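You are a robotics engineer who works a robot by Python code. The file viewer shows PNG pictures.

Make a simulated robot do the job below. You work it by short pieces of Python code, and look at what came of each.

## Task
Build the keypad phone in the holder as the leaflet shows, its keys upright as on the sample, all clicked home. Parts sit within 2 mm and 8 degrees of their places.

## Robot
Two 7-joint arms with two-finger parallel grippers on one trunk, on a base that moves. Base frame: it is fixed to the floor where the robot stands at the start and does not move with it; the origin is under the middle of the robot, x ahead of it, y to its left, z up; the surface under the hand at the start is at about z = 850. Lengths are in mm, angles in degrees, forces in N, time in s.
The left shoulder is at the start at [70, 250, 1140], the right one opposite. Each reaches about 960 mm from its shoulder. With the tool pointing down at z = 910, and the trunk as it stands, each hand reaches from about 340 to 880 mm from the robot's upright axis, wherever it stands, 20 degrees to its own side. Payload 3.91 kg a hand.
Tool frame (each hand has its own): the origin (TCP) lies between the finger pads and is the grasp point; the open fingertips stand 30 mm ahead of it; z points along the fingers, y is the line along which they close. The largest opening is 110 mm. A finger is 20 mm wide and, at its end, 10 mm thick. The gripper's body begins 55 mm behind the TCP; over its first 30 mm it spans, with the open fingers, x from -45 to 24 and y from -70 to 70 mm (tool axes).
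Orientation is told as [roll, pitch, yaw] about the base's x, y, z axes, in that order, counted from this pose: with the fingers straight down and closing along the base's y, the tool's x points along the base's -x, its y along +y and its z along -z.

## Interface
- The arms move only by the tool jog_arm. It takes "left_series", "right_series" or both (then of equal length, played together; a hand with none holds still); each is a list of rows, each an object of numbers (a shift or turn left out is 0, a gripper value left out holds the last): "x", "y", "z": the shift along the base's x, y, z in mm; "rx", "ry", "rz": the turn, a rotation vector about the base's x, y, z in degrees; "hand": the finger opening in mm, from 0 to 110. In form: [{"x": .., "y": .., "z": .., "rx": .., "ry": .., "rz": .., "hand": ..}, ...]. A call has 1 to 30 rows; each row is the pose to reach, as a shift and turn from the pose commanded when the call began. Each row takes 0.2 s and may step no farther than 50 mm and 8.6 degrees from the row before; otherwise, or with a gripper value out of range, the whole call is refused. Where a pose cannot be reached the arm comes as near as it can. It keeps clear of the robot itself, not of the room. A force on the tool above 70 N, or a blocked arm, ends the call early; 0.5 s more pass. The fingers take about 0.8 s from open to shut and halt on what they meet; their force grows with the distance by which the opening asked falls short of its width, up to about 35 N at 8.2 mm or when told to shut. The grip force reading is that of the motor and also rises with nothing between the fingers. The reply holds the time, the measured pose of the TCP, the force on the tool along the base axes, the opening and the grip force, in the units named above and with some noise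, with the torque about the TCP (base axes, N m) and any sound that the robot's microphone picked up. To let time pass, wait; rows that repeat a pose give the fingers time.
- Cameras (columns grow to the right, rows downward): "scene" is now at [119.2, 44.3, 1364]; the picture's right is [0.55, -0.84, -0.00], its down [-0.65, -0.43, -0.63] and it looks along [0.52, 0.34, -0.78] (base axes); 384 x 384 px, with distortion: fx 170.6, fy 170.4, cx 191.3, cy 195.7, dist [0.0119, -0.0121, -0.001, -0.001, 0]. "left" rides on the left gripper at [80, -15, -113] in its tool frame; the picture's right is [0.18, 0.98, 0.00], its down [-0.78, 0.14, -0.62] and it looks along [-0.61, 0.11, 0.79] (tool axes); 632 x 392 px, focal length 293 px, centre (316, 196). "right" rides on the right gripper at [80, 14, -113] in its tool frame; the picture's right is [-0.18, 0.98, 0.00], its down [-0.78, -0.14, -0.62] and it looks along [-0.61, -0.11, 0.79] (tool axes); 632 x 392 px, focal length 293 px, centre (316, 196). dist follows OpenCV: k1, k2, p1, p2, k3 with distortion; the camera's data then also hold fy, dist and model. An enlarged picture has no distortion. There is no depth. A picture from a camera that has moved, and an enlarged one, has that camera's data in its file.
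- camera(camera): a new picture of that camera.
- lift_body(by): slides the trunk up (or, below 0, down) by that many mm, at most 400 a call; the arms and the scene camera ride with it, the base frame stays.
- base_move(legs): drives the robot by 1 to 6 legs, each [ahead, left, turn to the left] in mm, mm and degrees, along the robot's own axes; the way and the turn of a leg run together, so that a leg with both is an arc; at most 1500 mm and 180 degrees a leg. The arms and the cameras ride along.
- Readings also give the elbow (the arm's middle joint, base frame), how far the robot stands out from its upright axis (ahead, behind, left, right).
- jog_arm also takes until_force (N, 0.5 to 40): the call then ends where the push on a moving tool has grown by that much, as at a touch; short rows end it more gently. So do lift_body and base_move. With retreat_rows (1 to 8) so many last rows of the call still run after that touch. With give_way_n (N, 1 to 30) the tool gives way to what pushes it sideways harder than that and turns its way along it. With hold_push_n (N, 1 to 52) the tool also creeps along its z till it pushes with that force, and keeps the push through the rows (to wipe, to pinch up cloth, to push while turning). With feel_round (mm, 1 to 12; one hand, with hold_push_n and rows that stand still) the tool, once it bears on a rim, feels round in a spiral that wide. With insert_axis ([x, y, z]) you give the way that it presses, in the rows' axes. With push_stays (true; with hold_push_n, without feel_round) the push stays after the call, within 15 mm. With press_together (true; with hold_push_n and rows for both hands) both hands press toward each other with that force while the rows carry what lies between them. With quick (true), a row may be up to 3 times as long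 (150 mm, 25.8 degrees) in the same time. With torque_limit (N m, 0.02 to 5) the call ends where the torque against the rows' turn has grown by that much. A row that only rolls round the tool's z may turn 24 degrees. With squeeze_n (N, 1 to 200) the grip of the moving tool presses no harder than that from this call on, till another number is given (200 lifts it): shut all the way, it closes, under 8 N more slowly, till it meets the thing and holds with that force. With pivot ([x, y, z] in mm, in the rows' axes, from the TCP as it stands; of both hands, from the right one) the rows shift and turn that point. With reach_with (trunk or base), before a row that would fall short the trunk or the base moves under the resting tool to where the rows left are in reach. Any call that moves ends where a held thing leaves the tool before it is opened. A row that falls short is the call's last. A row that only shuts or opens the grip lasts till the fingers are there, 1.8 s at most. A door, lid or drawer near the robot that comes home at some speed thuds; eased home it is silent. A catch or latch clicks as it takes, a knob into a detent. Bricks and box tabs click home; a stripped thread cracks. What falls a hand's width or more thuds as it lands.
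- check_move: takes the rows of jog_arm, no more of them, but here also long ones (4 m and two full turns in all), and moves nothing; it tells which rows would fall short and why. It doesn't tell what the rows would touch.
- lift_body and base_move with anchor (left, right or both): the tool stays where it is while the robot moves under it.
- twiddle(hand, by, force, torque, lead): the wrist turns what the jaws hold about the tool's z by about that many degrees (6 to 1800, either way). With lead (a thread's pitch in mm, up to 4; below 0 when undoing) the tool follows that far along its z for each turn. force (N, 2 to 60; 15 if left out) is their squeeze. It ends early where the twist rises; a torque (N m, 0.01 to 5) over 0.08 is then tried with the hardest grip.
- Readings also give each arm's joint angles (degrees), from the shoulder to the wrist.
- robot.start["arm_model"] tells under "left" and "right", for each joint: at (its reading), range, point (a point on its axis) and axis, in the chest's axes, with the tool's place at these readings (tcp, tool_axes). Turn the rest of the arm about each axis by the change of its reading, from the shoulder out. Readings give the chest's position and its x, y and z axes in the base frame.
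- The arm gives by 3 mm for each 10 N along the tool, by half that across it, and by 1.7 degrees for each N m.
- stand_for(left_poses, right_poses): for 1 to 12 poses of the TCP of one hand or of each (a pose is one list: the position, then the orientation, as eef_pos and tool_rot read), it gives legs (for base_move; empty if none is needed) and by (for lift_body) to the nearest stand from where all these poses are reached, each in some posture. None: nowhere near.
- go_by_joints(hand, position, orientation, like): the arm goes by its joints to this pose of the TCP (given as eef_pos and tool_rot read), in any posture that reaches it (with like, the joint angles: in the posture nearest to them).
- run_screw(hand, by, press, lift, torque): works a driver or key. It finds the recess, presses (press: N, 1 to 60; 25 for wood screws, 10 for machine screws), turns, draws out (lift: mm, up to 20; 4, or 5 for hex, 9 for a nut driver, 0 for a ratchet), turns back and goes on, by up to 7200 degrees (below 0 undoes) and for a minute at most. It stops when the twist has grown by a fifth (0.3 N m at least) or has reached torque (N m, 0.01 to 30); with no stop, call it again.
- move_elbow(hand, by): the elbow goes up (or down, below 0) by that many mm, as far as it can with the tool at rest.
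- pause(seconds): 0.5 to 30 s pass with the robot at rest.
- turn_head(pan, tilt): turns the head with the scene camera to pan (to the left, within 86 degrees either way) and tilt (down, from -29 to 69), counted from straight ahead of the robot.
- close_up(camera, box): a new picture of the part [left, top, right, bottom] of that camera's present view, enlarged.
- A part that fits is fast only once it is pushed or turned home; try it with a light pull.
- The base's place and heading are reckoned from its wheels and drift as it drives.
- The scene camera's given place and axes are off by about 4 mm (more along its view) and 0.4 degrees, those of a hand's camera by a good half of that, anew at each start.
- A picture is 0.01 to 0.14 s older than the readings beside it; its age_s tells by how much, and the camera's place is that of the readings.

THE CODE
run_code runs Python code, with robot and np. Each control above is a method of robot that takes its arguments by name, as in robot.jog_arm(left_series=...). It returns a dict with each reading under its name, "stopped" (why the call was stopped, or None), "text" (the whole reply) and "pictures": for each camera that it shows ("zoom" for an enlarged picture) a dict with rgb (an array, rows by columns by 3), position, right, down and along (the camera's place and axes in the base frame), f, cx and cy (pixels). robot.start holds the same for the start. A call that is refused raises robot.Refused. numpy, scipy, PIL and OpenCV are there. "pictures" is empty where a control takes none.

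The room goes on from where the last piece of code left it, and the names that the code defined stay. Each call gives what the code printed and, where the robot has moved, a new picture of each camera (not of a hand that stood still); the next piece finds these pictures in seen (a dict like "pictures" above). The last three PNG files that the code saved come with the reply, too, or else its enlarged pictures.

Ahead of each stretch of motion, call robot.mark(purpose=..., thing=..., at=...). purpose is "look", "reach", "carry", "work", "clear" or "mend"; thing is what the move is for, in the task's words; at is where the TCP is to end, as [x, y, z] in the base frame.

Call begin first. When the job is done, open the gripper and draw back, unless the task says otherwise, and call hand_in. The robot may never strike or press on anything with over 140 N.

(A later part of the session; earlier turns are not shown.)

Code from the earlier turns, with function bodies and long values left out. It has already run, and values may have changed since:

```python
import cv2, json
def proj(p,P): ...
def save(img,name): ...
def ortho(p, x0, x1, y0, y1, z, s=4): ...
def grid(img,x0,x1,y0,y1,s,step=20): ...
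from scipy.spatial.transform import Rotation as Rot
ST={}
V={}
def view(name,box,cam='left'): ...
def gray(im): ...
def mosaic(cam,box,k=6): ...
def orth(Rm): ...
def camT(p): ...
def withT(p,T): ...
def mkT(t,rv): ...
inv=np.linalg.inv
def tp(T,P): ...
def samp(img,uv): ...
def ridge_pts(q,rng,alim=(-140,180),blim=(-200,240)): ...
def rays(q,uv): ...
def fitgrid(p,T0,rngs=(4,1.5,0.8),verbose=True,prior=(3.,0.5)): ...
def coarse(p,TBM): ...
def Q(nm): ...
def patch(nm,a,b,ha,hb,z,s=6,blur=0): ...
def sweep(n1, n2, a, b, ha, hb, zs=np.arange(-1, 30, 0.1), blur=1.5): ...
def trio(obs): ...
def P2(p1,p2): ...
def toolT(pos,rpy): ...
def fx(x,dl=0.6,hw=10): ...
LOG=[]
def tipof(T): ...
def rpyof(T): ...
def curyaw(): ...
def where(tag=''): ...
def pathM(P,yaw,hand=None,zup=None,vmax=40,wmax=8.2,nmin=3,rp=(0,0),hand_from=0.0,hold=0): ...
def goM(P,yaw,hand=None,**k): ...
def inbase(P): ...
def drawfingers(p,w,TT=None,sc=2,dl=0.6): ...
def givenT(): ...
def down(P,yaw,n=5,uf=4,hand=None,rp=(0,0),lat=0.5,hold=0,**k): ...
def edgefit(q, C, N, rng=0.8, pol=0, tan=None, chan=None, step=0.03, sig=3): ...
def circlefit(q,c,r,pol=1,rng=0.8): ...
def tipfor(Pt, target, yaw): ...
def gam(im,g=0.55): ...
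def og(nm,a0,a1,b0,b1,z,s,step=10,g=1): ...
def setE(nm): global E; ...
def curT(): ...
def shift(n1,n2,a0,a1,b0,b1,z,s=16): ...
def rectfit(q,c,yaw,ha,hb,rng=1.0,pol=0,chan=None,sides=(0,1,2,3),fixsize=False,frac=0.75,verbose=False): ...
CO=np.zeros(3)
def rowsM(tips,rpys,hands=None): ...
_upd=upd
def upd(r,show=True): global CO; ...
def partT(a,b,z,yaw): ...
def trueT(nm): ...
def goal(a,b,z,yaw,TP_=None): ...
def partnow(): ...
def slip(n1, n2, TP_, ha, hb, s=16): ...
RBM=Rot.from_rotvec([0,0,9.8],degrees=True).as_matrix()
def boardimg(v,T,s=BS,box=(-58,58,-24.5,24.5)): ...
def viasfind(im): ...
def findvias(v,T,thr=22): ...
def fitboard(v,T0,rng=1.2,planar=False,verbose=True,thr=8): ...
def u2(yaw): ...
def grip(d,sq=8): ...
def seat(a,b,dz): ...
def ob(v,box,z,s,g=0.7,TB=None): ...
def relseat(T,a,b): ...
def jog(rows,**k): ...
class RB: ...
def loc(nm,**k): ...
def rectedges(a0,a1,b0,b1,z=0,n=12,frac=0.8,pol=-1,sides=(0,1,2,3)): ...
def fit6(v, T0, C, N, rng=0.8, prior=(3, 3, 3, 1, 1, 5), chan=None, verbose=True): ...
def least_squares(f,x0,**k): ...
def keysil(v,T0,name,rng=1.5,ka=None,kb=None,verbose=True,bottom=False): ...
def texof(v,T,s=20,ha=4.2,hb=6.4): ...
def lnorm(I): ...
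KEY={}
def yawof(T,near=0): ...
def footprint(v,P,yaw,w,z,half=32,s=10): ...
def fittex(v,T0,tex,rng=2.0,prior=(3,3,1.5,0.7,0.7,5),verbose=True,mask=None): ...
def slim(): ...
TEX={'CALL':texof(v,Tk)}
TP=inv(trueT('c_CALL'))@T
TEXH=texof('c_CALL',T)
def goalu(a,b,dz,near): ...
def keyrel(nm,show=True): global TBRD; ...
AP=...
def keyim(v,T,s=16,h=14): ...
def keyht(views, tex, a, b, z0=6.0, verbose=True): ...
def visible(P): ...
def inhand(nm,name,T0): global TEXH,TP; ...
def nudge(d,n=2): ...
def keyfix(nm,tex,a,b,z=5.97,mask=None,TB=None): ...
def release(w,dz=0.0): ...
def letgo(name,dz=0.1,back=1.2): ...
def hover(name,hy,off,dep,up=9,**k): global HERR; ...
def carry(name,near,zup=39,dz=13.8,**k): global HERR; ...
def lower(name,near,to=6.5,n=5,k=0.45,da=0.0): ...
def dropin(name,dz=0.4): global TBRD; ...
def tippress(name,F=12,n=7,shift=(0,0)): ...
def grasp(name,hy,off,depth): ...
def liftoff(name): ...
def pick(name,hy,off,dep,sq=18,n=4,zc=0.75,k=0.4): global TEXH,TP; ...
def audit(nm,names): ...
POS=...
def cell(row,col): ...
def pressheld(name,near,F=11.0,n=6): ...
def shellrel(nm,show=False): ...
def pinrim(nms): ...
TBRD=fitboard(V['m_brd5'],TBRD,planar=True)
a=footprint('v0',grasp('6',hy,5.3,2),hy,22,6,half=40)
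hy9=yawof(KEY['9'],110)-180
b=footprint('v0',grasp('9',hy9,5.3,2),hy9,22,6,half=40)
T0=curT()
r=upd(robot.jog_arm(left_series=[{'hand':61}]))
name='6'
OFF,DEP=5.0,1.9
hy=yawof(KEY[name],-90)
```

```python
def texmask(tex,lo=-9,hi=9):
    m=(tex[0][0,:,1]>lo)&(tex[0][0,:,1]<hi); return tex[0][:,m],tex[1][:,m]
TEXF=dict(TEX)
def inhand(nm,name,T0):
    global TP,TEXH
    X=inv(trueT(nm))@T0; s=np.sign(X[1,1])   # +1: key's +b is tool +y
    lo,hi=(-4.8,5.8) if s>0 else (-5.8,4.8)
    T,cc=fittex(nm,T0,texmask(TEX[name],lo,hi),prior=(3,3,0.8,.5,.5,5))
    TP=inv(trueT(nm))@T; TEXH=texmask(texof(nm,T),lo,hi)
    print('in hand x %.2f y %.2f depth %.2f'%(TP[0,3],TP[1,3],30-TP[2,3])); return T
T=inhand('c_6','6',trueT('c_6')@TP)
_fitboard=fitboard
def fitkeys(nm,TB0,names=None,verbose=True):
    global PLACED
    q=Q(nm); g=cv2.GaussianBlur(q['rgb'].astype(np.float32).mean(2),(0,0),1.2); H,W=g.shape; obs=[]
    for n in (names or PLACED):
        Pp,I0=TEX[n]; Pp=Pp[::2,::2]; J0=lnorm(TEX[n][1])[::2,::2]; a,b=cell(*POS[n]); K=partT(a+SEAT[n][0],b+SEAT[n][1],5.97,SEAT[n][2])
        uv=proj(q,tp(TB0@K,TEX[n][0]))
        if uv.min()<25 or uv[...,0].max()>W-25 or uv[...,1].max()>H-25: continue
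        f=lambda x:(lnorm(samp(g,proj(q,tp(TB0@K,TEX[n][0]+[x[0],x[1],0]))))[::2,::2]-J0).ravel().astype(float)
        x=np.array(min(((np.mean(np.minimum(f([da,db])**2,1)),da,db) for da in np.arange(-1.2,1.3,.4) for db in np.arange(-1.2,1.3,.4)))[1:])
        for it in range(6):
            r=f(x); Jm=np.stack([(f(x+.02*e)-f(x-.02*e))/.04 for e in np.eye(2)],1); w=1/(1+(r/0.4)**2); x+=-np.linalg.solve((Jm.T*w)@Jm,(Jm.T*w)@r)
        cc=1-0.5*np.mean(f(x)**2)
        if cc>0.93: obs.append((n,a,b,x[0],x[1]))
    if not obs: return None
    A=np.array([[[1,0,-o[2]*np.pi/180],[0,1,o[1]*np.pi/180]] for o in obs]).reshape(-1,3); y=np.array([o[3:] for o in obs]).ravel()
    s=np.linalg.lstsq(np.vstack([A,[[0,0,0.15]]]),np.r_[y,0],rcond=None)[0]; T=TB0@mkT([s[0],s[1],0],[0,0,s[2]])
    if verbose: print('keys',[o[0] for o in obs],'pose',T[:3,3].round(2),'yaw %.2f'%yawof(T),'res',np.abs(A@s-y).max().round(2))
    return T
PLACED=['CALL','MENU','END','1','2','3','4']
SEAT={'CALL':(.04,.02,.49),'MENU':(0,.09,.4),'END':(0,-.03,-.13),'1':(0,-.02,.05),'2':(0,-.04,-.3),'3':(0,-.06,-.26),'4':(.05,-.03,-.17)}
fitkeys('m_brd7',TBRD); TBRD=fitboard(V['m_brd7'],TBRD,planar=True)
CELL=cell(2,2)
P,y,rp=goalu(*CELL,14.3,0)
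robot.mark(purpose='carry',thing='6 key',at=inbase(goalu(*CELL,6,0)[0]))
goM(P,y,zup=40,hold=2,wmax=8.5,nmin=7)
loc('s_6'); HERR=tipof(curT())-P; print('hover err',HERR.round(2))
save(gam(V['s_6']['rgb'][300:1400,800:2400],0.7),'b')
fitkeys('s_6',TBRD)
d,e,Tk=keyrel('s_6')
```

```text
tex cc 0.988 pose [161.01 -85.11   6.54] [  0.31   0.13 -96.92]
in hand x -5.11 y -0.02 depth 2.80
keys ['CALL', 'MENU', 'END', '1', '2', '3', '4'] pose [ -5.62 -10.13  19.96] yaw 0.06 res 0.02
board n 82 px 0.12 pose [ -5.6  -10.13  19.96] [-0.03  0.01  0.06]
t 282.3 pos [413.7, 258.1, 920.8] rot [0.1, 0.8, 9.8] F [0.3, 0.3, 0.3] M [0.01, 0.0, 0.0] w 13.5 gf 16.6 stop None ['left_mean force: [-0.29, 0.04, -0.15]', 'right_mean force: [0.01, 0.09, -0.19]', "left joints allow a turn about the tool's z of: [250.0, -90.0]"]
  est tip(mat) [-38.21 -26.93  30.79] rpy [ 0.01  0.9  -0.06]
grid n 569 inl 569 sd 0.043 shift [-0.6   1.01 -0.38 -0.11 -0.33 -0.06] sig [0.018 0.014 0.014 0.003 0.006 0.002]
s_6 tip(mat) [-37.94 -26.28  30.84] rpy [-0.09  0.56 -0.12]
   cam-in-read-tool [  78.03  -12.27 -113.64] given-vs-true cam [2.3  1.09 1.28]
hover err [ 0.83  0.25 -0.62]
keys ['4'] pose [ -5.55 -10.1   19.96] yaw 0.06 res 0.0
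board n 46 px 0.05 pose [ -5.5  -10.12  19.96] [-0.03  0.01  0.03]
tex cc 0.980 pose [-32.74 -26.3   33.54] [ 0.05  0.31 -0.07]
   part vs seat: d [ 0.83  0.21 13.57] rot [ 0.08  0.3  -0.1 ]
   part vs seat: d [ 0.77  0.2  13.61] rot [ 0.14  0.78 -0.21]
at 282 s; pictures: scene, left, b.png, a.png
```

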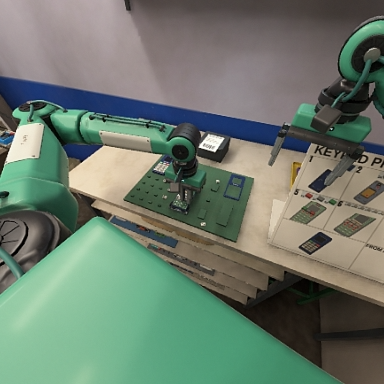

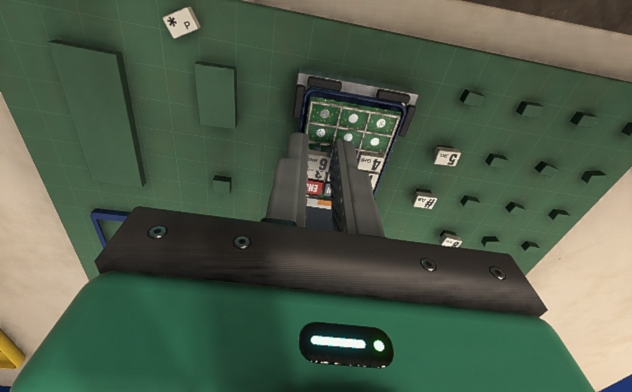

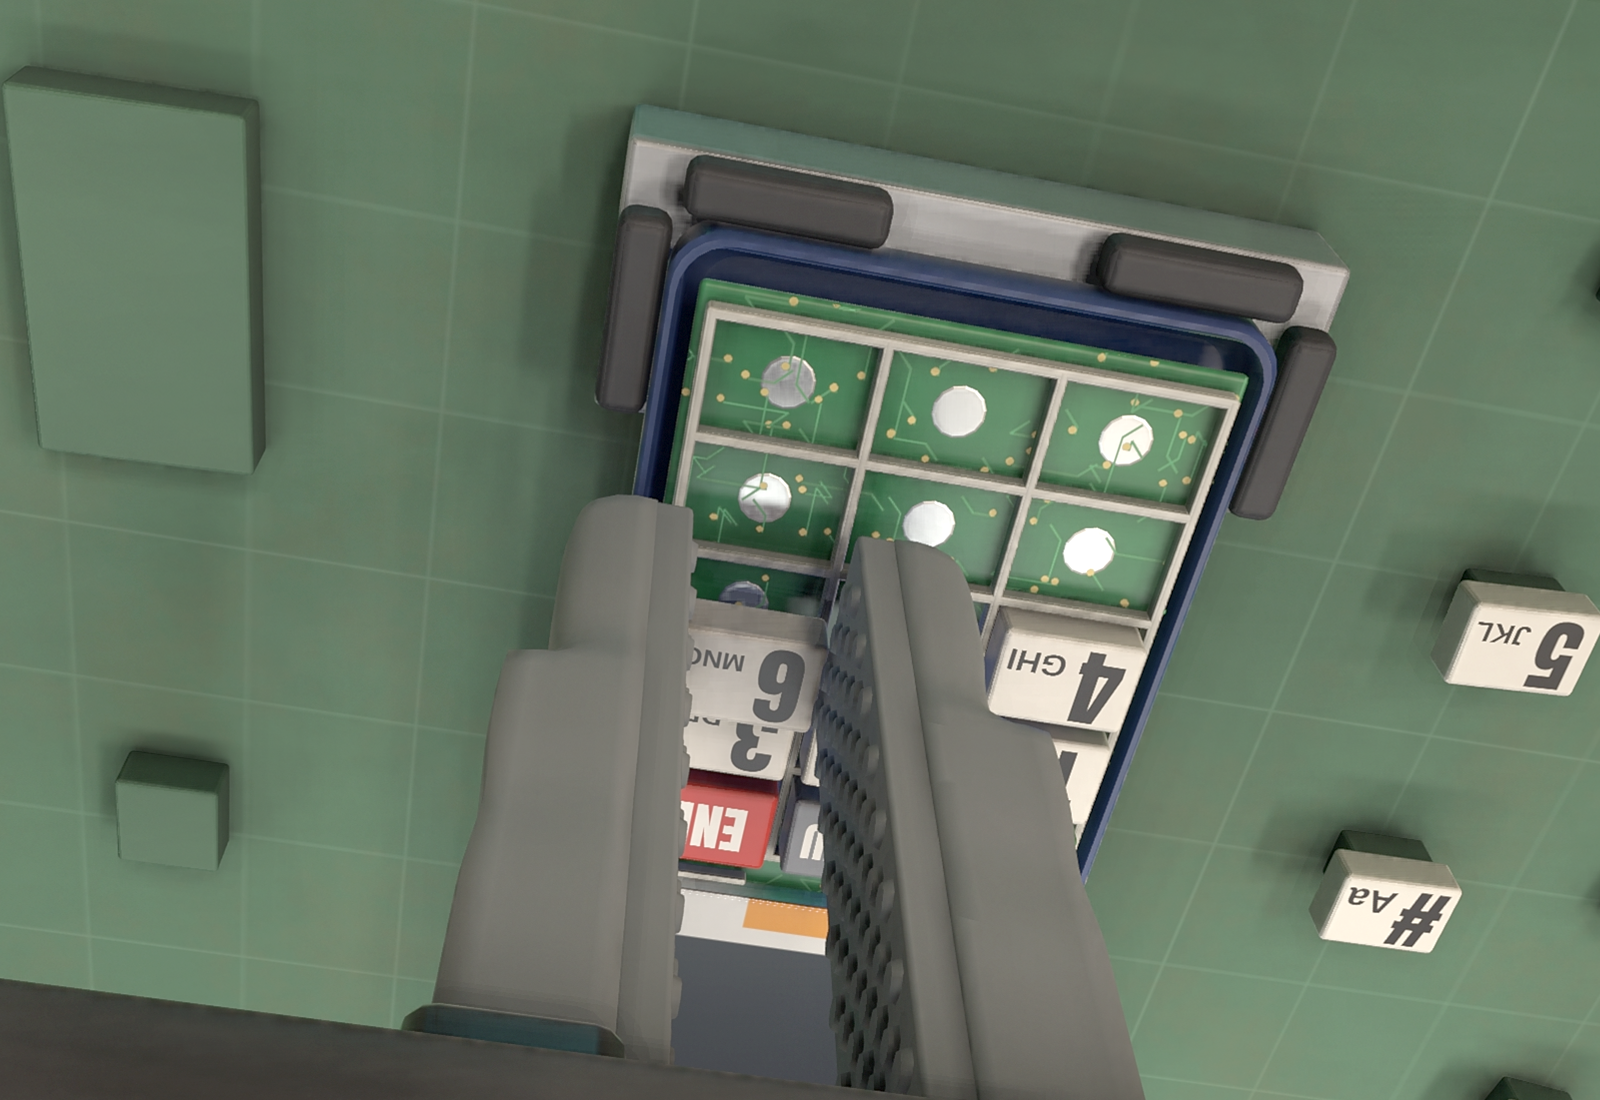

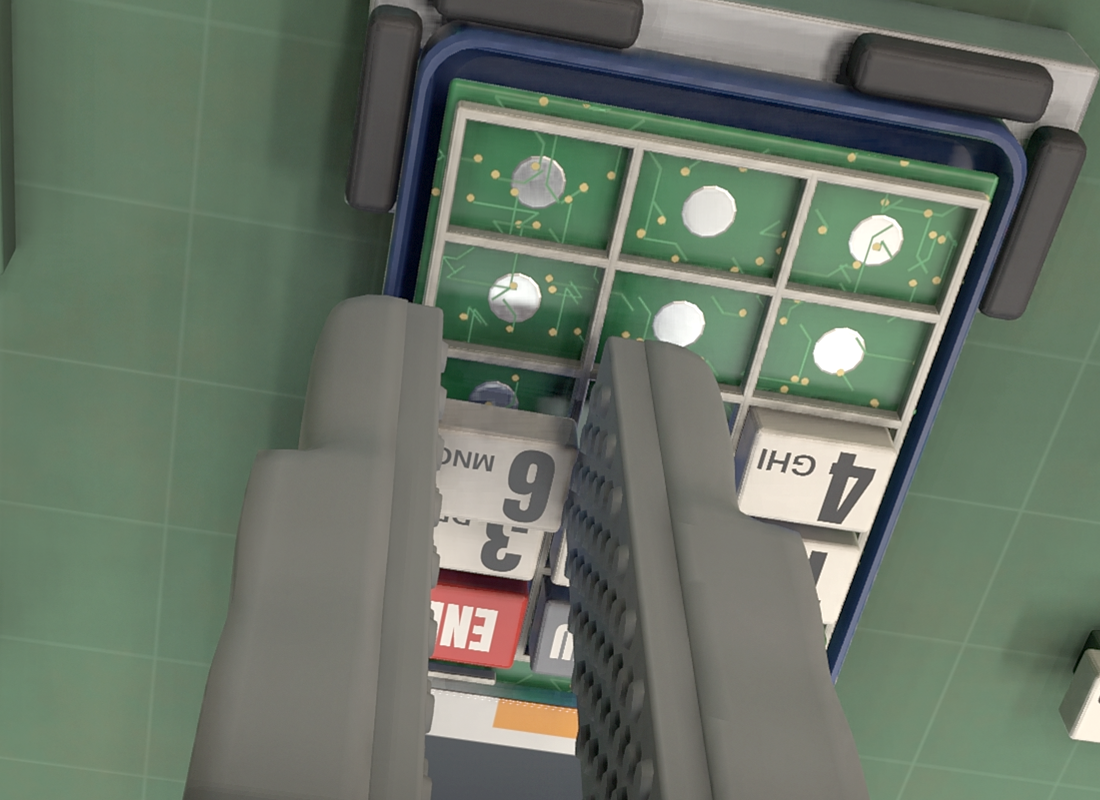

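```python
d,e,Tk=lower('6',0,n=6,k=0.4)
if d[2]<7.6 and np.abs(d[:2]).max()<0.6:
    print(pressheld('6',0,F=9.8,n=5)); fitboard(V['p_6'],TBRD,planar=False)
```

```text
t 284.0 pos [412.1, 258.8, 914.7] rot [-0.1, 0.0, 10.0] F [-0.4, 0.5, 0.6] M [0.0, 0.0, -0.02] w 13.5 gf 16.4 stop None ["left joints allow a turn about the tool's z of: [250.0, -90.0]"]
  est tip(mat) [-38.95 -25.44  24.73] rpy [-0.29 -0.24  0.08]
grid n 523 inl 522 sd 0.044 shift [ 0.66 -1.25 -0.09  0.16  0.12  0.03] sig [0.018 0.014 0.015 0.003 0.006 0.002]
i_6 tip(mat) [-38.59 -26.23  24.52] rpy [-0.13 -0.12  0.12]
   cam-in-read-tool [  79.23  -13.03 -111.58] given-vs-true cam [ 0.45  1.61 -0.66]
board n 42 px 0.06 pose [ -5.5  -10.01  19.96] [-0.03  0.01 -0.06]
tex cc 0.980 pose [-33.45 -26.22  27.31] [-0.01 -0.38  0.16]
   part vs seat: d [0.15 0.13 7.34] rot [ 0.02 -0.39  0.22]
   part vs seat: d [0.11 0.13 7.36] rot [0.1  0.1  0.11]
t 285.3 pos [413.5, 258.5, 913.0] rot [-0.1, -0.1, 10.0] F [-1.9, -0.8, 10.6] M [-0.03, -0.03, 0.02] w 13.5 gf 17.7 stop None ['left_mean force: [-0.93, 0.37, 6.91]', 'right_mean force: [0.03, 0.19, 0.14]', "left joints allow a turn about the tool's z of: [250.0, -90.0]", 'heard: snap']
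grid n 518 inl 516 sd 0.044 shift [-1.6   0.19  0.18  0.01 -0.02  0.  ] sig [0.017 0.014 0.015 0.003 0.006 0.002]
p_6 tip(mat) [-38.77 -26.53  23.03] rpy [-0.12 -0.24  0.12]
   cam-in-read-tool [  80.63  -14.58 -113.72] given-vs-true cam [ 0.66 -0.13  1.3 ]
board n 42 px 0.06 pose [ -5.46 -10.14  19.96] [-0.03  0.01 -0.05]
tex cc 0.981 pose [-33.64 -26.53  25.85] [ 0.05 -0.49  0.18]
   part vs seat: d [-0.07 -0.03  5.88] rot [ 0.08 -0.5   0.22]
   part vs seat: d [-0.11 -0.04  5.88] rot [ 0.11 -0.02  0.1 ]
tip in board [-33.3  -16.42   3.06]
(True, array([-0.07212582, -0.03339172,  5.87752127]))
board n 42 px 0.04 pose [ -5.39 -10.08  19.85] [ 0.07 -0.06 -0.01]
at 285 s; pictures: scene, left, a.png
```

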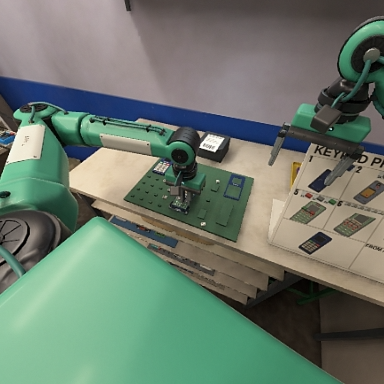

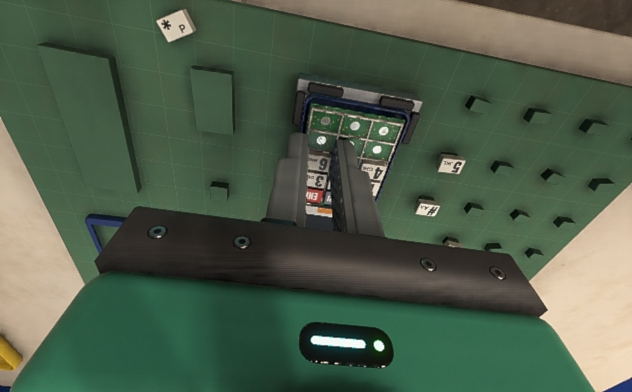

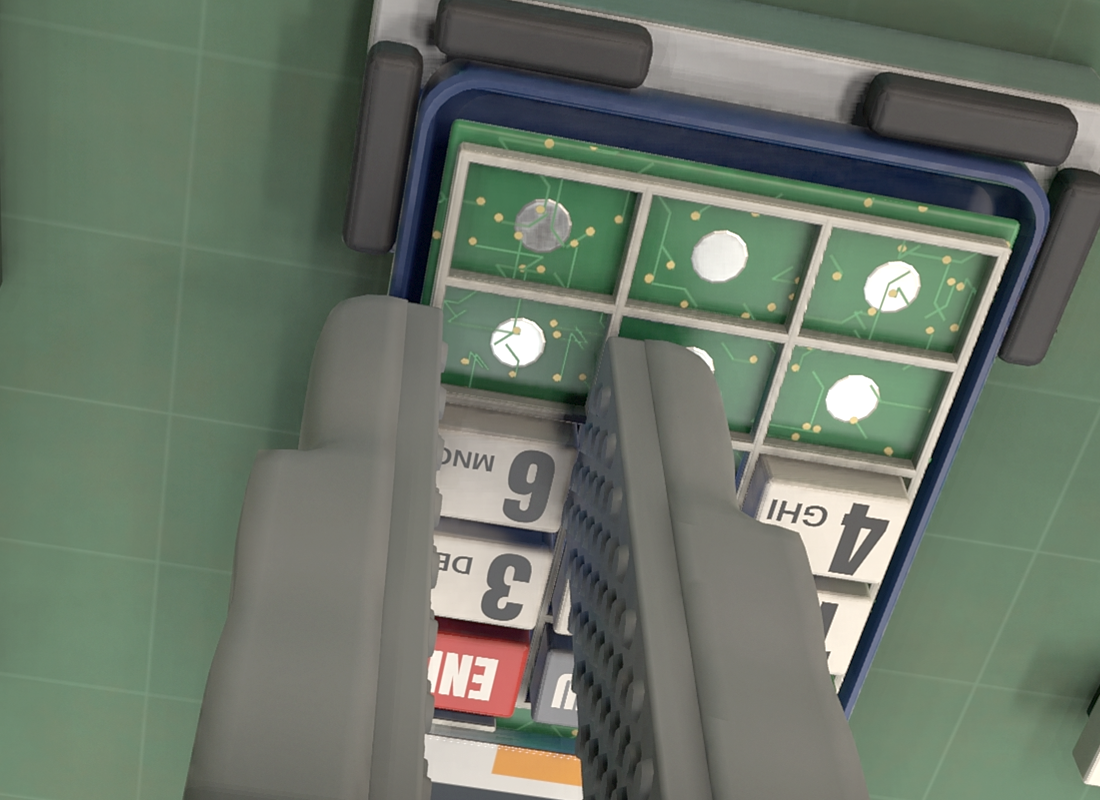

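```python
r=letgo('6',dz=0.1)
assert 'pop' not in r['text']
PLACED.append('6'); SEAT['6']=(0,-0.03,0.15)
name='5'; hy=yawof(KEY[name],0); OFF,DEP=3.5,1.35
hover(name,hy,OFF,DEP,zup=35)
assert 'heard' not in ST['text']
audit('h_5',['6','4'])
```

```text
t 286.6 pos [410.3, 258.1, 916.4] rot [0.3, -0.2, 10.0] F [0.5, -0.6, -0.6] M [-0.01, -0.02, 0.04] w 21.6 gf 0.1 stop None ["left joints allow a turn about the tool's z of: [250.0, -90.0]", 'heard: pop']
Traceback (most recent call last):
  File "code157", line 2, in <module>
    assert 'pop' not in r['text']
           ^^^^^^^^^^^^^^^^^^^^^^
AssertionError
at 287 s; pictures: scene, left
```

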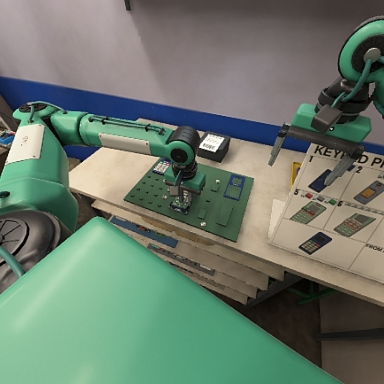

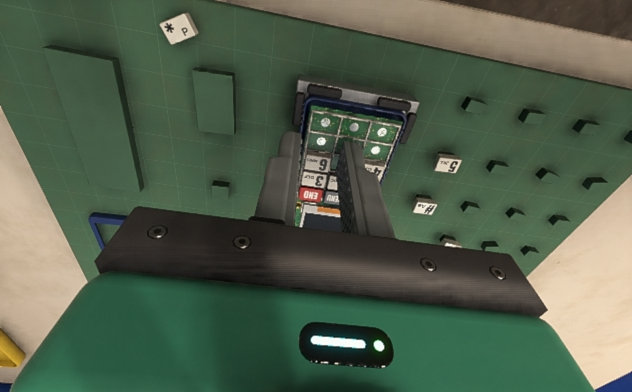

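```python
loc('r_6'); TBm=fitboard(V['r_6'],TBRD,planar=False); TBRD=fitboard(V['r_6'],TBRD,planar=True)
print('tip in board',tp(inv(TBm),tipof(curT())).round(2))
audit('r_6',['6','3','END'])
keyht(['r_6'],TEX['6'],*cell(2,2))
ims=[]
for nm in ['s_6','p_6','r_6']:
    TB,q,zr=shellrel(nm); print(nm,TB[:3,3].round(2),Rot.from_matrix(TB[:3,:3]).as_euler('xyz',degrees=True).round(2))
    ims.append(np.vstack([grid(gam(ortho(q,-68,-54,-32,-14,zr,30),0.5),-68,-54,-32,-14,30,2),grid(gam(ortho(q,-68,-54,14,32,zr,30),0.5),-68,-54,14,32,30,2)]))
save(np.hstack(ims),'b')
save(gam(V['r_6']['rgb'][500:1300,1050:2150],0.7),'a')
```

```text
grid n 523 inl 522 sd 0.044 shift [ 0.94  0.31  0.09 -0.27 -0.12  0.01] sig [0.017 0.014 0.015 0.003 0.006 0.002]
r_6 tip(mat) [-40.7  -26.53  26.6 ] rpy [ 0.01 -0.46  0.13]
   cam-in-read-tool [  78.82  -13.87 -112.95] given-vs-true cam [1.53 0.28 0.48]
board n 48 px 0.05 pose [-4.89 -9.58 19.8 ] [ 0.02 -0.01 -0.02]
board n 48 px 0.12 pose [-4.97 -9.62 19.96] [-0.03  0.01 -0.02]
tip in board [-35.81 -16.96   6.81]
    6 r_6 da -0.04 db -0.03 yaw 0.14 cc 0.995
    3 r_6 da -0.07 db -0.07 yaw -0.26 cc 0.995
  END r_6 da -0.08 db -0.04 yaw -0.11 cc 0.992
seated: da -0.06 db -0.03 top 6.00 rot [-0.2  -0.33  0.1 ] cc 0.995
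s_6 [ -5.44 -10.05  19.73] [0.12 0.12 0.09]
p_6 [ -5.39 -10.08  19.85] [ 0.07 -0.06 -0.01]
r_6 [-4.89 -9.58 19.8 ] [ 0.02 -0.01 -0.02]
at 287 s; pictures: b.png, a.png
```

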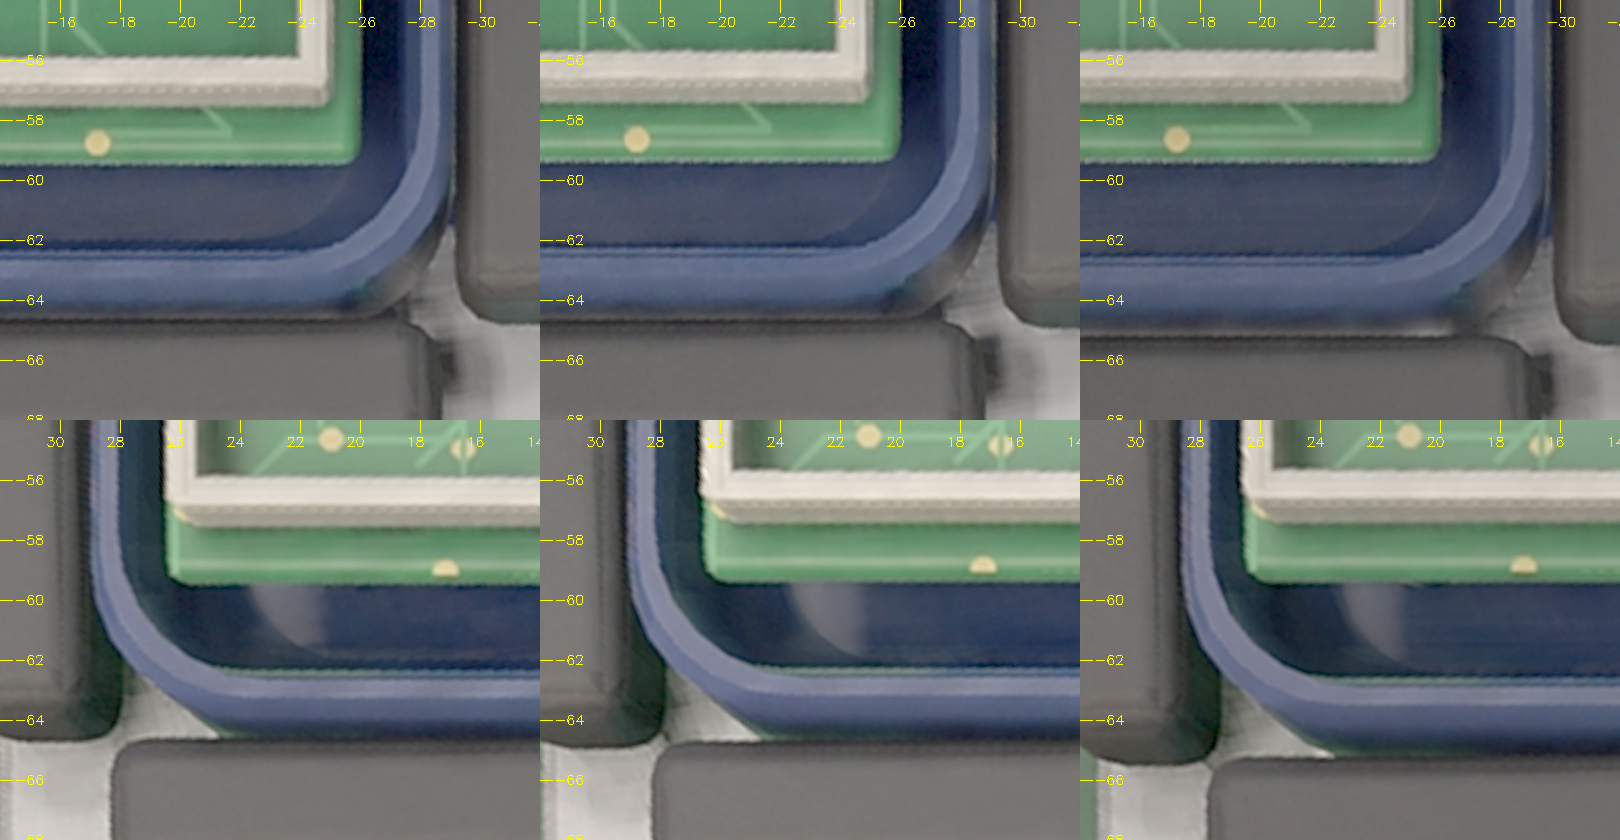

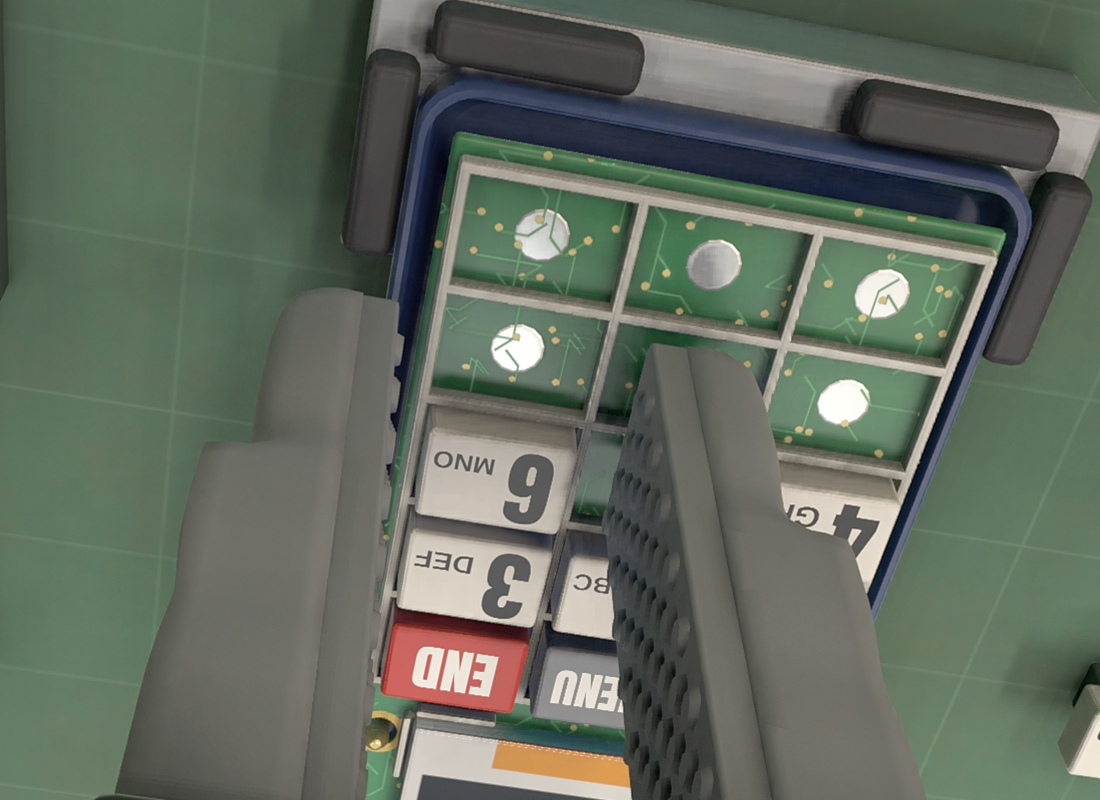

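```python
def upd(r,show=True):
    global CO
    F=np.array(r.get('left_mean force',r['left_ft_force']),float); F1=np.array(r['left_ft_force'],float)
    if abs(F1[2]-F[2])>1.2: F=F1.copy(); F[:2]=0.5*(F1[:2]+np.array(r.get('left_mean force',F1))[:2])
    CO=np.zeros(3) if F[2]<2.5 else -RBM.T@(F*[0.13,0.13,0.29])
    return _upd(r,show)
PLACED.append('6'); SEAT['6']=(0.03,0,0.14)
G=tp(TBRD,[-35.8,-16.6,2.2])
robot.mark(purpose='mend',thing='board',at=inbase(G))
r=down(G+[0,0,-1.2],0.1,n=5,uf=3.0,lat=.3,hold=1)
loc('m_brd8'); TBm=fitboard(V['m_brd8'],TBRD,planar=False); print('tip in board',tp(inv(TBm),tipof(curT())).round(2))
if 'snap' not in r['text']:
    r=upd(robot.jog_arm(left_series=[{}]*4,hold_push_n=7))
    loc('m_brd9'); TBm=fitboard(V['m_brd9'],TBRD,planar=False); print('tip in board',tp(inv(TBm),tipof(curT())).round(2))
def rearrim(nms):
    ims=[]
    for nm in nms:
        TB,q,zr=shellrel(nm); zr=-1.9
        ims.append(np.vstack([grid(gam(ortho(q,-68,-54,-32,-14,zr,30),0.5),-68,-54,-32,-14,30,2),grid(gam(ortho(q,-68,-54,14,32,zr,30),0.5),-68,-54,14,32,30,2)]))
    return np.hstack(ims)
save(rearrim(['p_6','r_6',LOG[-1]]),'a')
```

```text
t 288.0 pos [411.2, 258.1, 912.4] rot [-0.1, 0.3, 10.1] F [0.5, 0.6, 0.3] M [-0.02, 0.02, -0.02] w 21.6 gf 0.0 stop stopped in row 5 (left hand): the force on the tool changed by as much as was asked; the commanded pose now lies on the row's line, as far along as the tool got ["left joints allow a turn about the tool's z of: [250.0, -90.0]", 'heard: snap', "stopped in row 5 (left hand): the force on the tool changed by as much as was asked; the commanded pose now lies on the row's line, as far along as the tool got"]
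  est tip(mat) [-40.06 -26.91  22.6 ] rpy [-0.39  0.05  0.23]
grid n 468 inl 468 sd 0.044 shift [-0.65  0.89 -0.56  0.17  0.04 -0.1 ] sig [0.019 0.015 0.016 0.003 0.007 0.002]
m_brd8 tip(mat) [-40.79 -25.73  22.04] rpy [-0.21  0.09  0.13]
   cam-in-read-tool [  79.68  -13.13 -112.76] given-vs-true cam [1.27 0.14 0.8 ]
board n 45 px 0.06 pose [-4.95 -9.57 19.87] [ 0.02  0.02 -0.12]
tip in board [-35.8  -16.24   2.16]
at 288 s; pictures: scene, left, a.png
```

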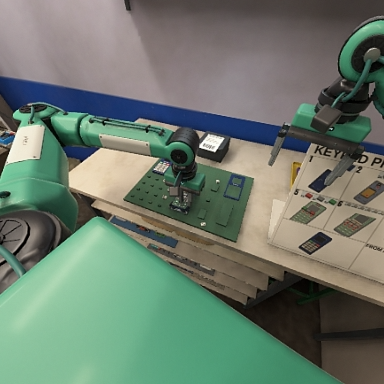

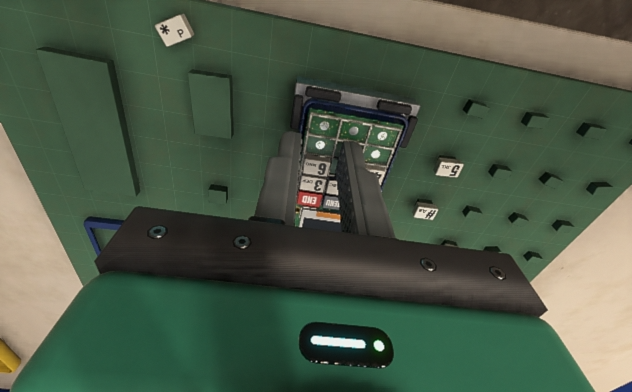

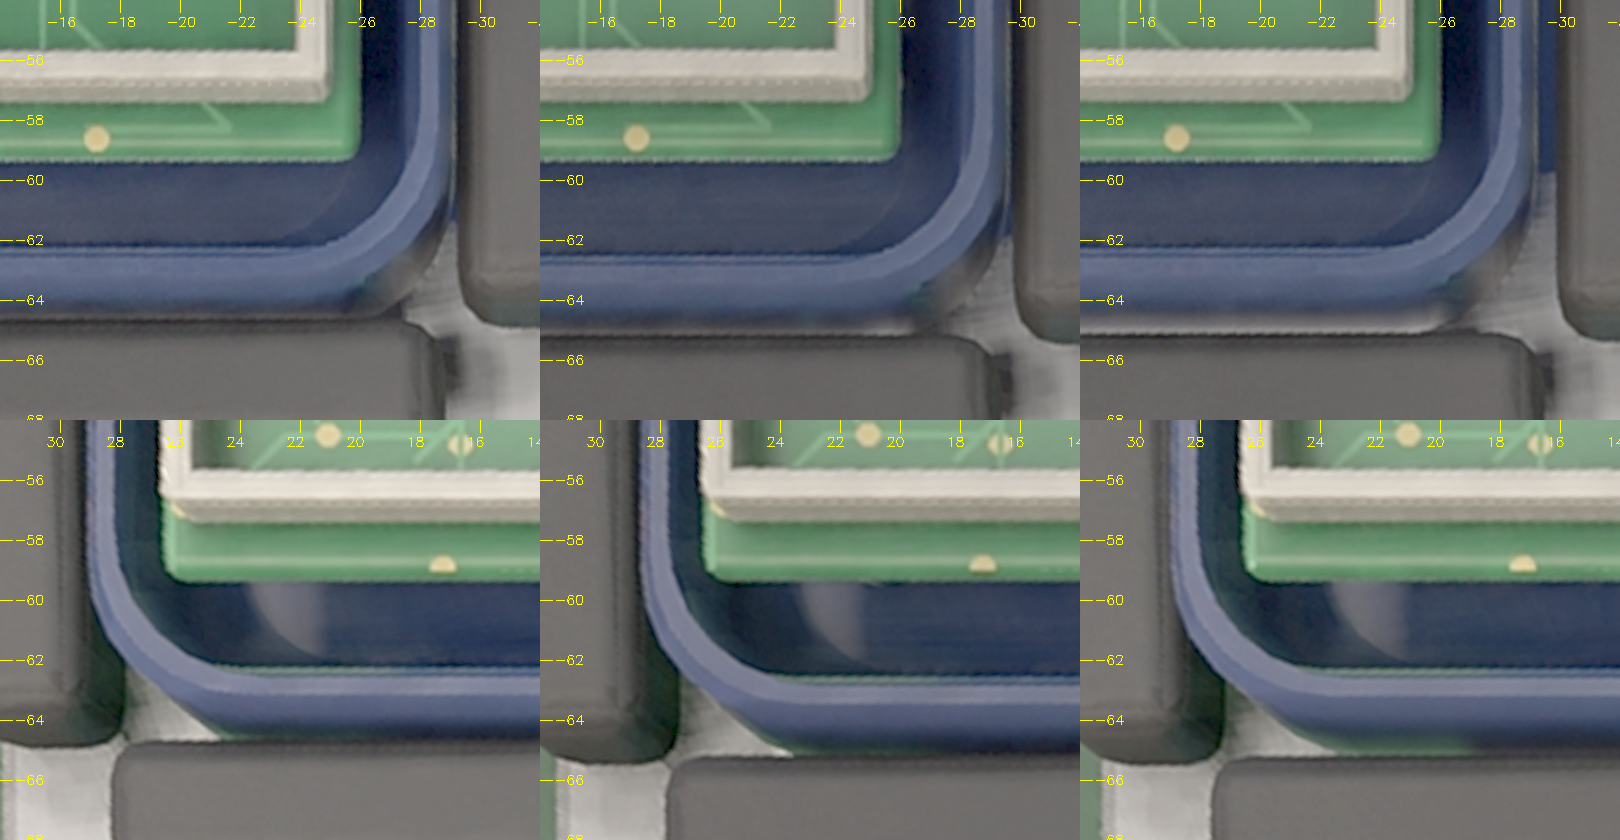

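```python
TBRD=fitboard(V['m_brd8'],TBRD,planar=True)
r=liftoff('board'); assert 'pop' not in r['text']
name='5'; hy=yawof(KEY[name],0); OFF,DEP=3.5,1.35
hover(name,hy,OFF,DEP,zup=34)
assert 'heard' not in ST['text']
hy=yawof(KEY[name],0)
pick(name,hy,OFF,DEP,sq=8)
```

```text
board n 45 px 0.05 pose [-4.99 -9.59 19.96] [-0.03  0.01 -0.14]
t 288.9 pos [411.9, 258.8, 915.8] rot [-0.1, 0.3, 10.1] F [0.3, -0.4, -1.1] M [0.04, -0.03, -0.01] w 21.6 gf 0.0 stop None ["left joints allow a turn about the tool's z of: [250.0, -90.0]"]
t 290.7 pos [395.0, 340.5, 912.9] rot [0.1, 0.5, 12.8] F [0.5, 0.3, -0.4] M [0.01, 0.0, -0.01] w 21.6 gf 0.0 stop None ["left joints allow a turn about the tool's z of: [240.0, -100.0]"]
  est tip(mat) [-42.58  58.33  22.36] rpy [-0.02  0.29  2.82]
grid n 408 inl 408 sd 0.044 shift [-0.1  -0.61 -0.86 -0.07 -0.1   0.07] sig [0.02  0.02  0.016 0.004 0.007 0.003]
h_5 tip(mat) [-42.45  57.64  21.61] rpy [-0.1  0.2  2.9]
   cam-in-read-tool [  79.52  -13.75 -111.83] given-vs-true cam [1.15 0.22 1.01]
key 5 [-39.01  58.33  13.  ] yaw 3.04 res 0.009 [(0, 345, 0.0), (1, 251, -0.01)]
moved [-0.02  0.03  0.  ]
hover err [ 0.03 -0.47  0.96]
t 291.9 pos [394.7, 340.7, 903.5] rot [0.3, 0.0, 13.2] F [0.2, -0.4, 0.3] M [0.04, 0.01, 0.0] w 21.6 gf 0.0 stop None ["left joints allow a turn about the tool's z of: [240.0, -100.0]"]
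  est tip(mat) [-42.41  57.98  12.21] rpy [ 0.1 -0.3  3.3]
grid n 365 inl 365 sd 0.044 shift [-0.31  0.28  1.44 -0.07  0.09  0.11] sig [0.021 0.021 0.017 0.005 0.008 0.003]
g_5 tip(mat) [-42.99  58.23  13.49] rpy [ 0.04 -0.2   3.41]
   cam-in-read-tool [  79.77  -13.26 -112.57] given-vs-true cam [1.15 0.49 0.34]
key 5 [-39.01  58.31  13.  ] yaw 2.99 res 0.004 [(0, 392, 0.0), (1, 227, 0.0)]
err [ 0.49 -0.1  -1.84]
t 292.8 pos [395.7, 340.5, 901.5] rot [0.1, 0.1, 13.4] F [-0.3, 0.1, 0.0] M [-0.02, 0.0, 0.02] w 14.4 gf 5.9 stop None ["left joints allow a turn about the tool's z of: [240.0, -100.0]"]
grid n 362 inl 362 sd 0.041 shift [-0.46  0.15  0.09  0.13  0.07 -0.2 ] sig [0.019 0.019 0.016 0.004 0.007 0.003]
c_5 tip(mat) [-42.63  57.95  11.54] rpy [-0.03 -0.05  3.41]
   cam-in-read-tool [  80.8   -12.78 -113.18] given-vs-true cam [0.53 0.75 0.84]
tex cc 0.990 pose [-38.56  58.17  13.07] [-0.04 -0.02  3.67]
in hand x -4.08 y -0.02 depth 1.52
at 293 s; pictures: scene, left, a.png
```

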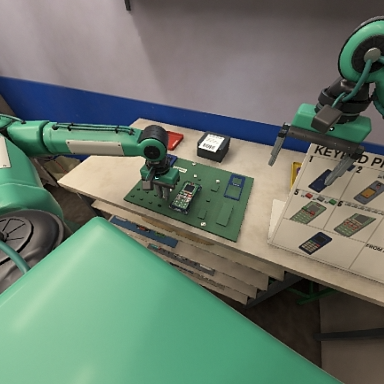

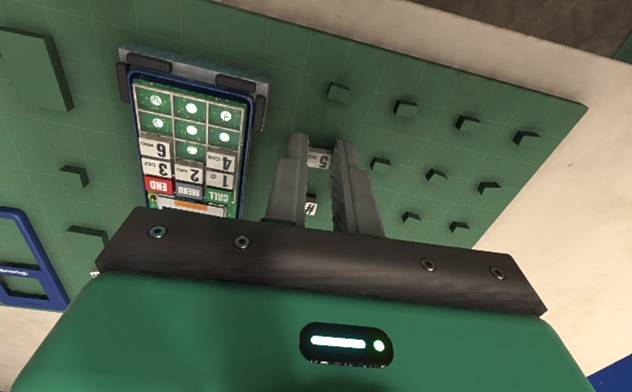

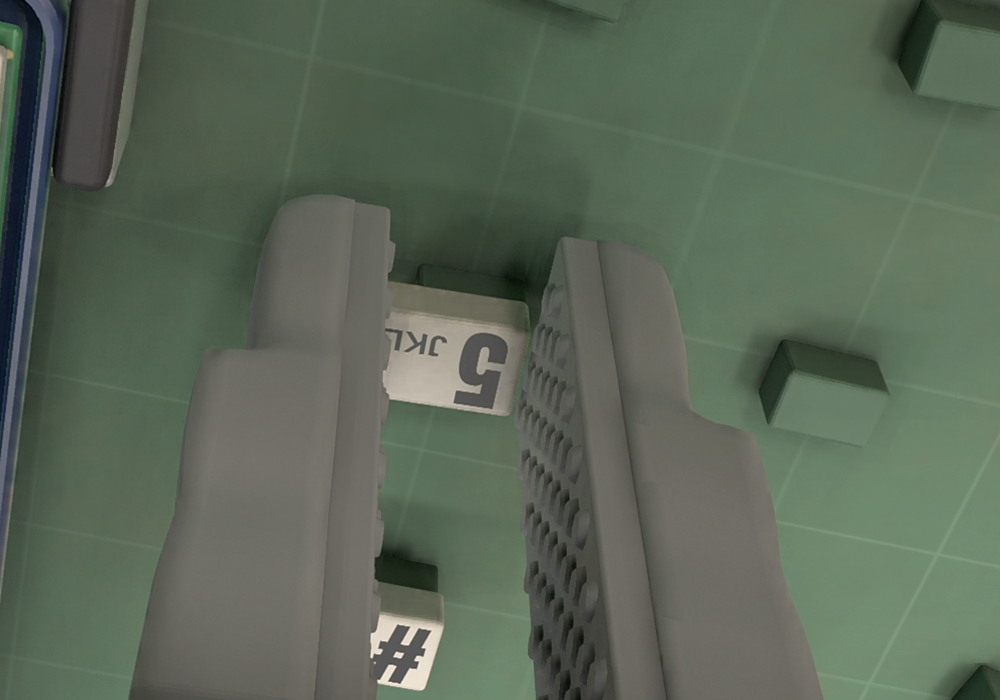

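```python
CELL=cell(2,1)
d,e,Tk=carry('5',0,dz=14.6,zup=40)
assert np.abs(d[:2]).max()<2.5 and 'heard' not in ST['text']
T=inhand('s_5','5',trueT('s_5')@TP)
d,e,Tk=lower('5',0,to=7.55,n=6,k=0.4)
print('tip in board',tp(inv(TBRD),tipof(curT())).round(2))
```

```text
t 294.8 pos [412.1, 273.2, 923.1] rot [0.5, 0.3, 9.6] F [-0.3, 0.2, 0.9] M [0.0, -0.02, 0.0] w 14.4 gf 5.1 stop None ['left_mean force: [0.32, 0.08, -0.13]', 'right_mean force: [0.03, -0.03, -0.25]', "left joints allow a turn about the tool's z of: [250.0, -90.0]"]
  est tip(mat) [-38.32 -10.92  33.31] rpy [ 0.38  0.15 -0.39]
grid n 599 inl 599 sd 0.046 shift [ 0.77 -0.1  -0.52 -0.02 -0.08  0.07] sig [0.017 0.015 0.015 0.003 0.006 0.002]
s_5 tip(mat) [-37.36 -10.97  32.89] rpy [ 0.36  0.07 -0.33]
   cam-in-read-tool [  80.65  -13.68 -112.1 ] given-vs-true cam [ 0.38 -0.11  0.06]
hover err [-0.21 -1.5  -0.14]
board n 49 px 0.06 pose [-4.99 -9.59 19.96] [-0.03  0.01 -0.13]
tex cc 0.997 pose [-33.36 -11.03  34.59] [ 0.36  0.18 -0.19]
   part vs seat: d [-0.28 -1.51 14.63] rot [ 0.39  0.17 -0.06]
   part vs seat: d [-0.21 -1.5  14.45] rot [0.39 0.08 0.07]
tex cc 0.988 pose [-33.36 -11.03  34.59] [ 0.33  0.16 -0.2 ]
in hand x -4.00 y -0.02 depth 1.70
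t 296.4 pos [411.7, 274.8, 916.0] rot [0.0, 0.1, 9.4] F [0.4, -0.3, 0.8] M [-0.01, -0.03, -0.01] w 14.4 gf 5.4 stop None ["left joints allow a turn about the tool's z of: [250.0, -90.0]"]
  est tip(mat) [-37.35  -9.6   25.79] rpy [-0.14 -0.13 -0.53]
grid n 559 inl 559 sd 0.045 shift [ 0.1   0.1   0.31 -0.03  0.11  0.2 ] sig [0.017 0.015 0.014 0.003 0.006 0.002]
i_5 tip(mat) [-37.57  -9.31  25.94] rpy [-0.18 -0.03 -0.33]
   cam-in-read-tool [  80.03  -13.24 -113.66] given-vs-true cam [0.91 0.21 1.3 ]
board n 41 px 0.08 pose [-5.04 -9.61 19.96] [-0.03  0.01 -0.13]
tex cc 1.000 pose [-33.57  -9.36  27.66] [-0.24  0.04 -0.23]
   part vs seat: d [-0.44  0.19  7.7 ] rot [-0.21  0.04 -0.1 ]
   part vs seat: d [-0.44  0.19  7.69] rot [-0.17  0.06 -0.08]
tip in board [-32.53   0.22   5.98]
at 296 s; pictures: scene, left, a.png
```

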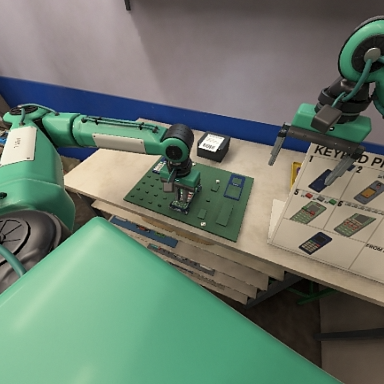

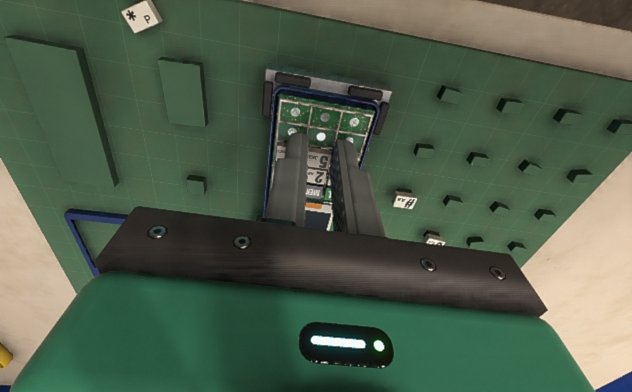

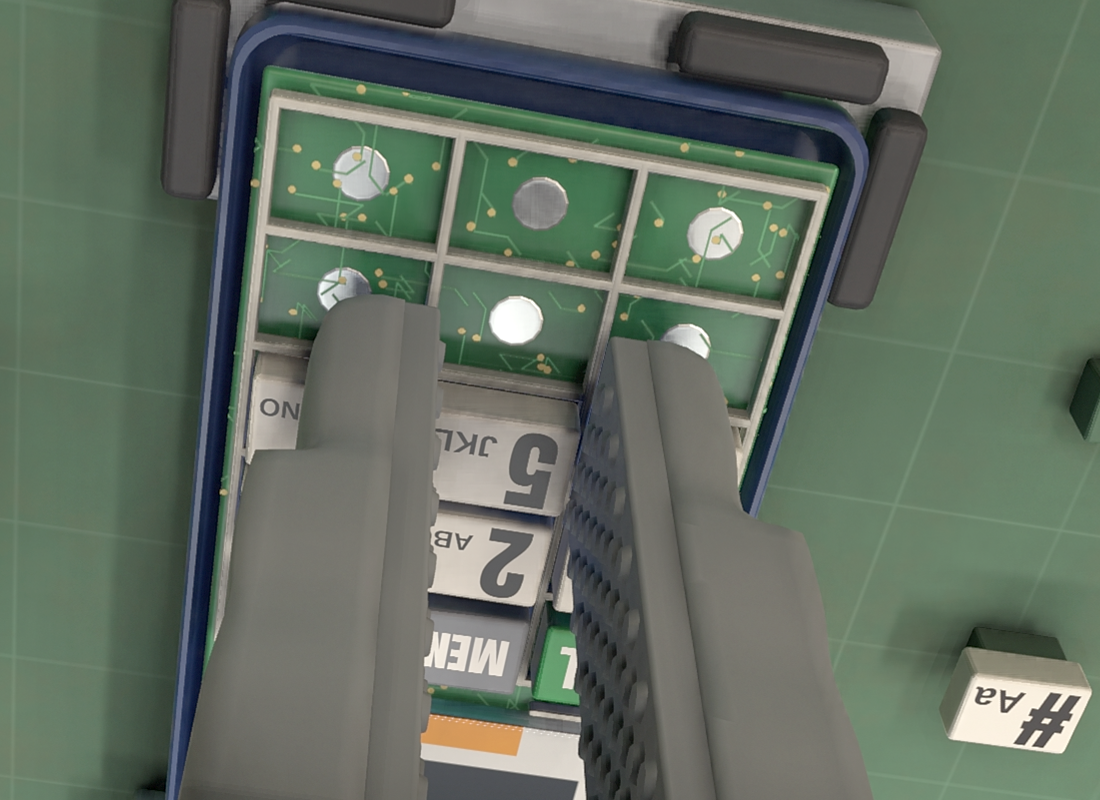

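```python
def dropin(name,dz=0.3,da=0.0,db=0.0):
    global TBRD
    s=RBM@np.array([da,db,dz]); row={'x':float(s[0]),'y':float(s[1]),'z':float(s[2])}
    r=upd(robot.jog_arm(left_series=[row,dict(row,hand=round(ST['left_grip_width']+8.6,1))]))
    loc('r_'+name); TBRD=boardnow('r_'+name)
    x=keyht(['r_'+name],TEX[name],*CELL,z0=7.2)
    save(gam(V['r_'+name]['rgb'][500:1300,1050:2150],0.7),'b')
    return ('pop' not in r['text']) and abs(x[2])<0.5 and np.abs(x[:2]).max()<0.7 and np.abs(x[3:5]).max()<2
def boardnow(nm): return fitboard(V[nm],TBRD,planar=True)
if dropin('5',0.25,0.2): print(tippress('5',F=10.5,n=7))
```

```text
t 296.9 pos [411.9, 275.3, 916.0] rot [-0.1, 0.1, 9.4] F [-0.8, 0.4, 0.4] M [-0.02, 0.02, 0.01] w 23.1 gf 0.1 stop None ["left joints allow a turn about the tool's z of: [250.0, -90.0]"]
grid n 544 inl 544 sd 0.044 shift [ 0.1  -0.24  0.07  0.06  0.05  0.01] sig [0.017 0.016 0.014 0.003 0.006 0.002]
r_5 tip(mat) [-37.32  -8.97  25.96] rpy [-0.21  0.02 -0.32]
   cam-in-read-tool [  80.19  -14.42 -112.74] given-vs-true cam [ 0.64 -0.74  0.3 ]
board n 49 px 0.09 pose [-5.1  -9.49 19.96] [-0.03  0.01 -0.15]
seated: da -0.22 db 0.11 top 7.24 rot [ 0.05 -0.08  0.01] cc 0.998
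t 299.2 pos [410.8, 276.0, 918.7] rot [-0.1, 0.0, 9.4] F [-0.2, -0.8, -0.1] M [-0.01, 0.01, 0.0] w 0.1 gf 5.0 stop None ["left joints allow a turn about the tool's z of: [250.0, -90.0]"]
t 300.7 pos [412.5, 275.1, 915.7] rot [-0.1, 0.0, 9.5] F [-1.4, 0.5, 9.9] M [0.04, -0.03, 0.0] w 0.1 gf 5.4 stop None ['left_mean force: [-0.5, -0.13, 8.2]', 'right_mean force: [0.02, -0.16, 0.11]', "left joints allow a turn about the tool's z of: [250.0, -90.0]", 'heard: snap']
grid n 578 inl 577 sd 0.045 shift [-0.84  0.15 -0.21 -0.06 -0.18 -0.12] sig [0.017 0.015 0.014 0.003 0.006 0.002]
p_5 tip(mat) [-37.05  -9.43  25.69] rpy [-0.27 -0.26 -0.33]
   cam-in-read-tool [  81.09  -13.39 -112.28] given-vs-true cam [0.59 0.15 0.05]
tip in board [-3.195e+01 -3.000e-02  5.730e+00]
True
at 301 s; pictures: scene, left, b.png, a.png
```

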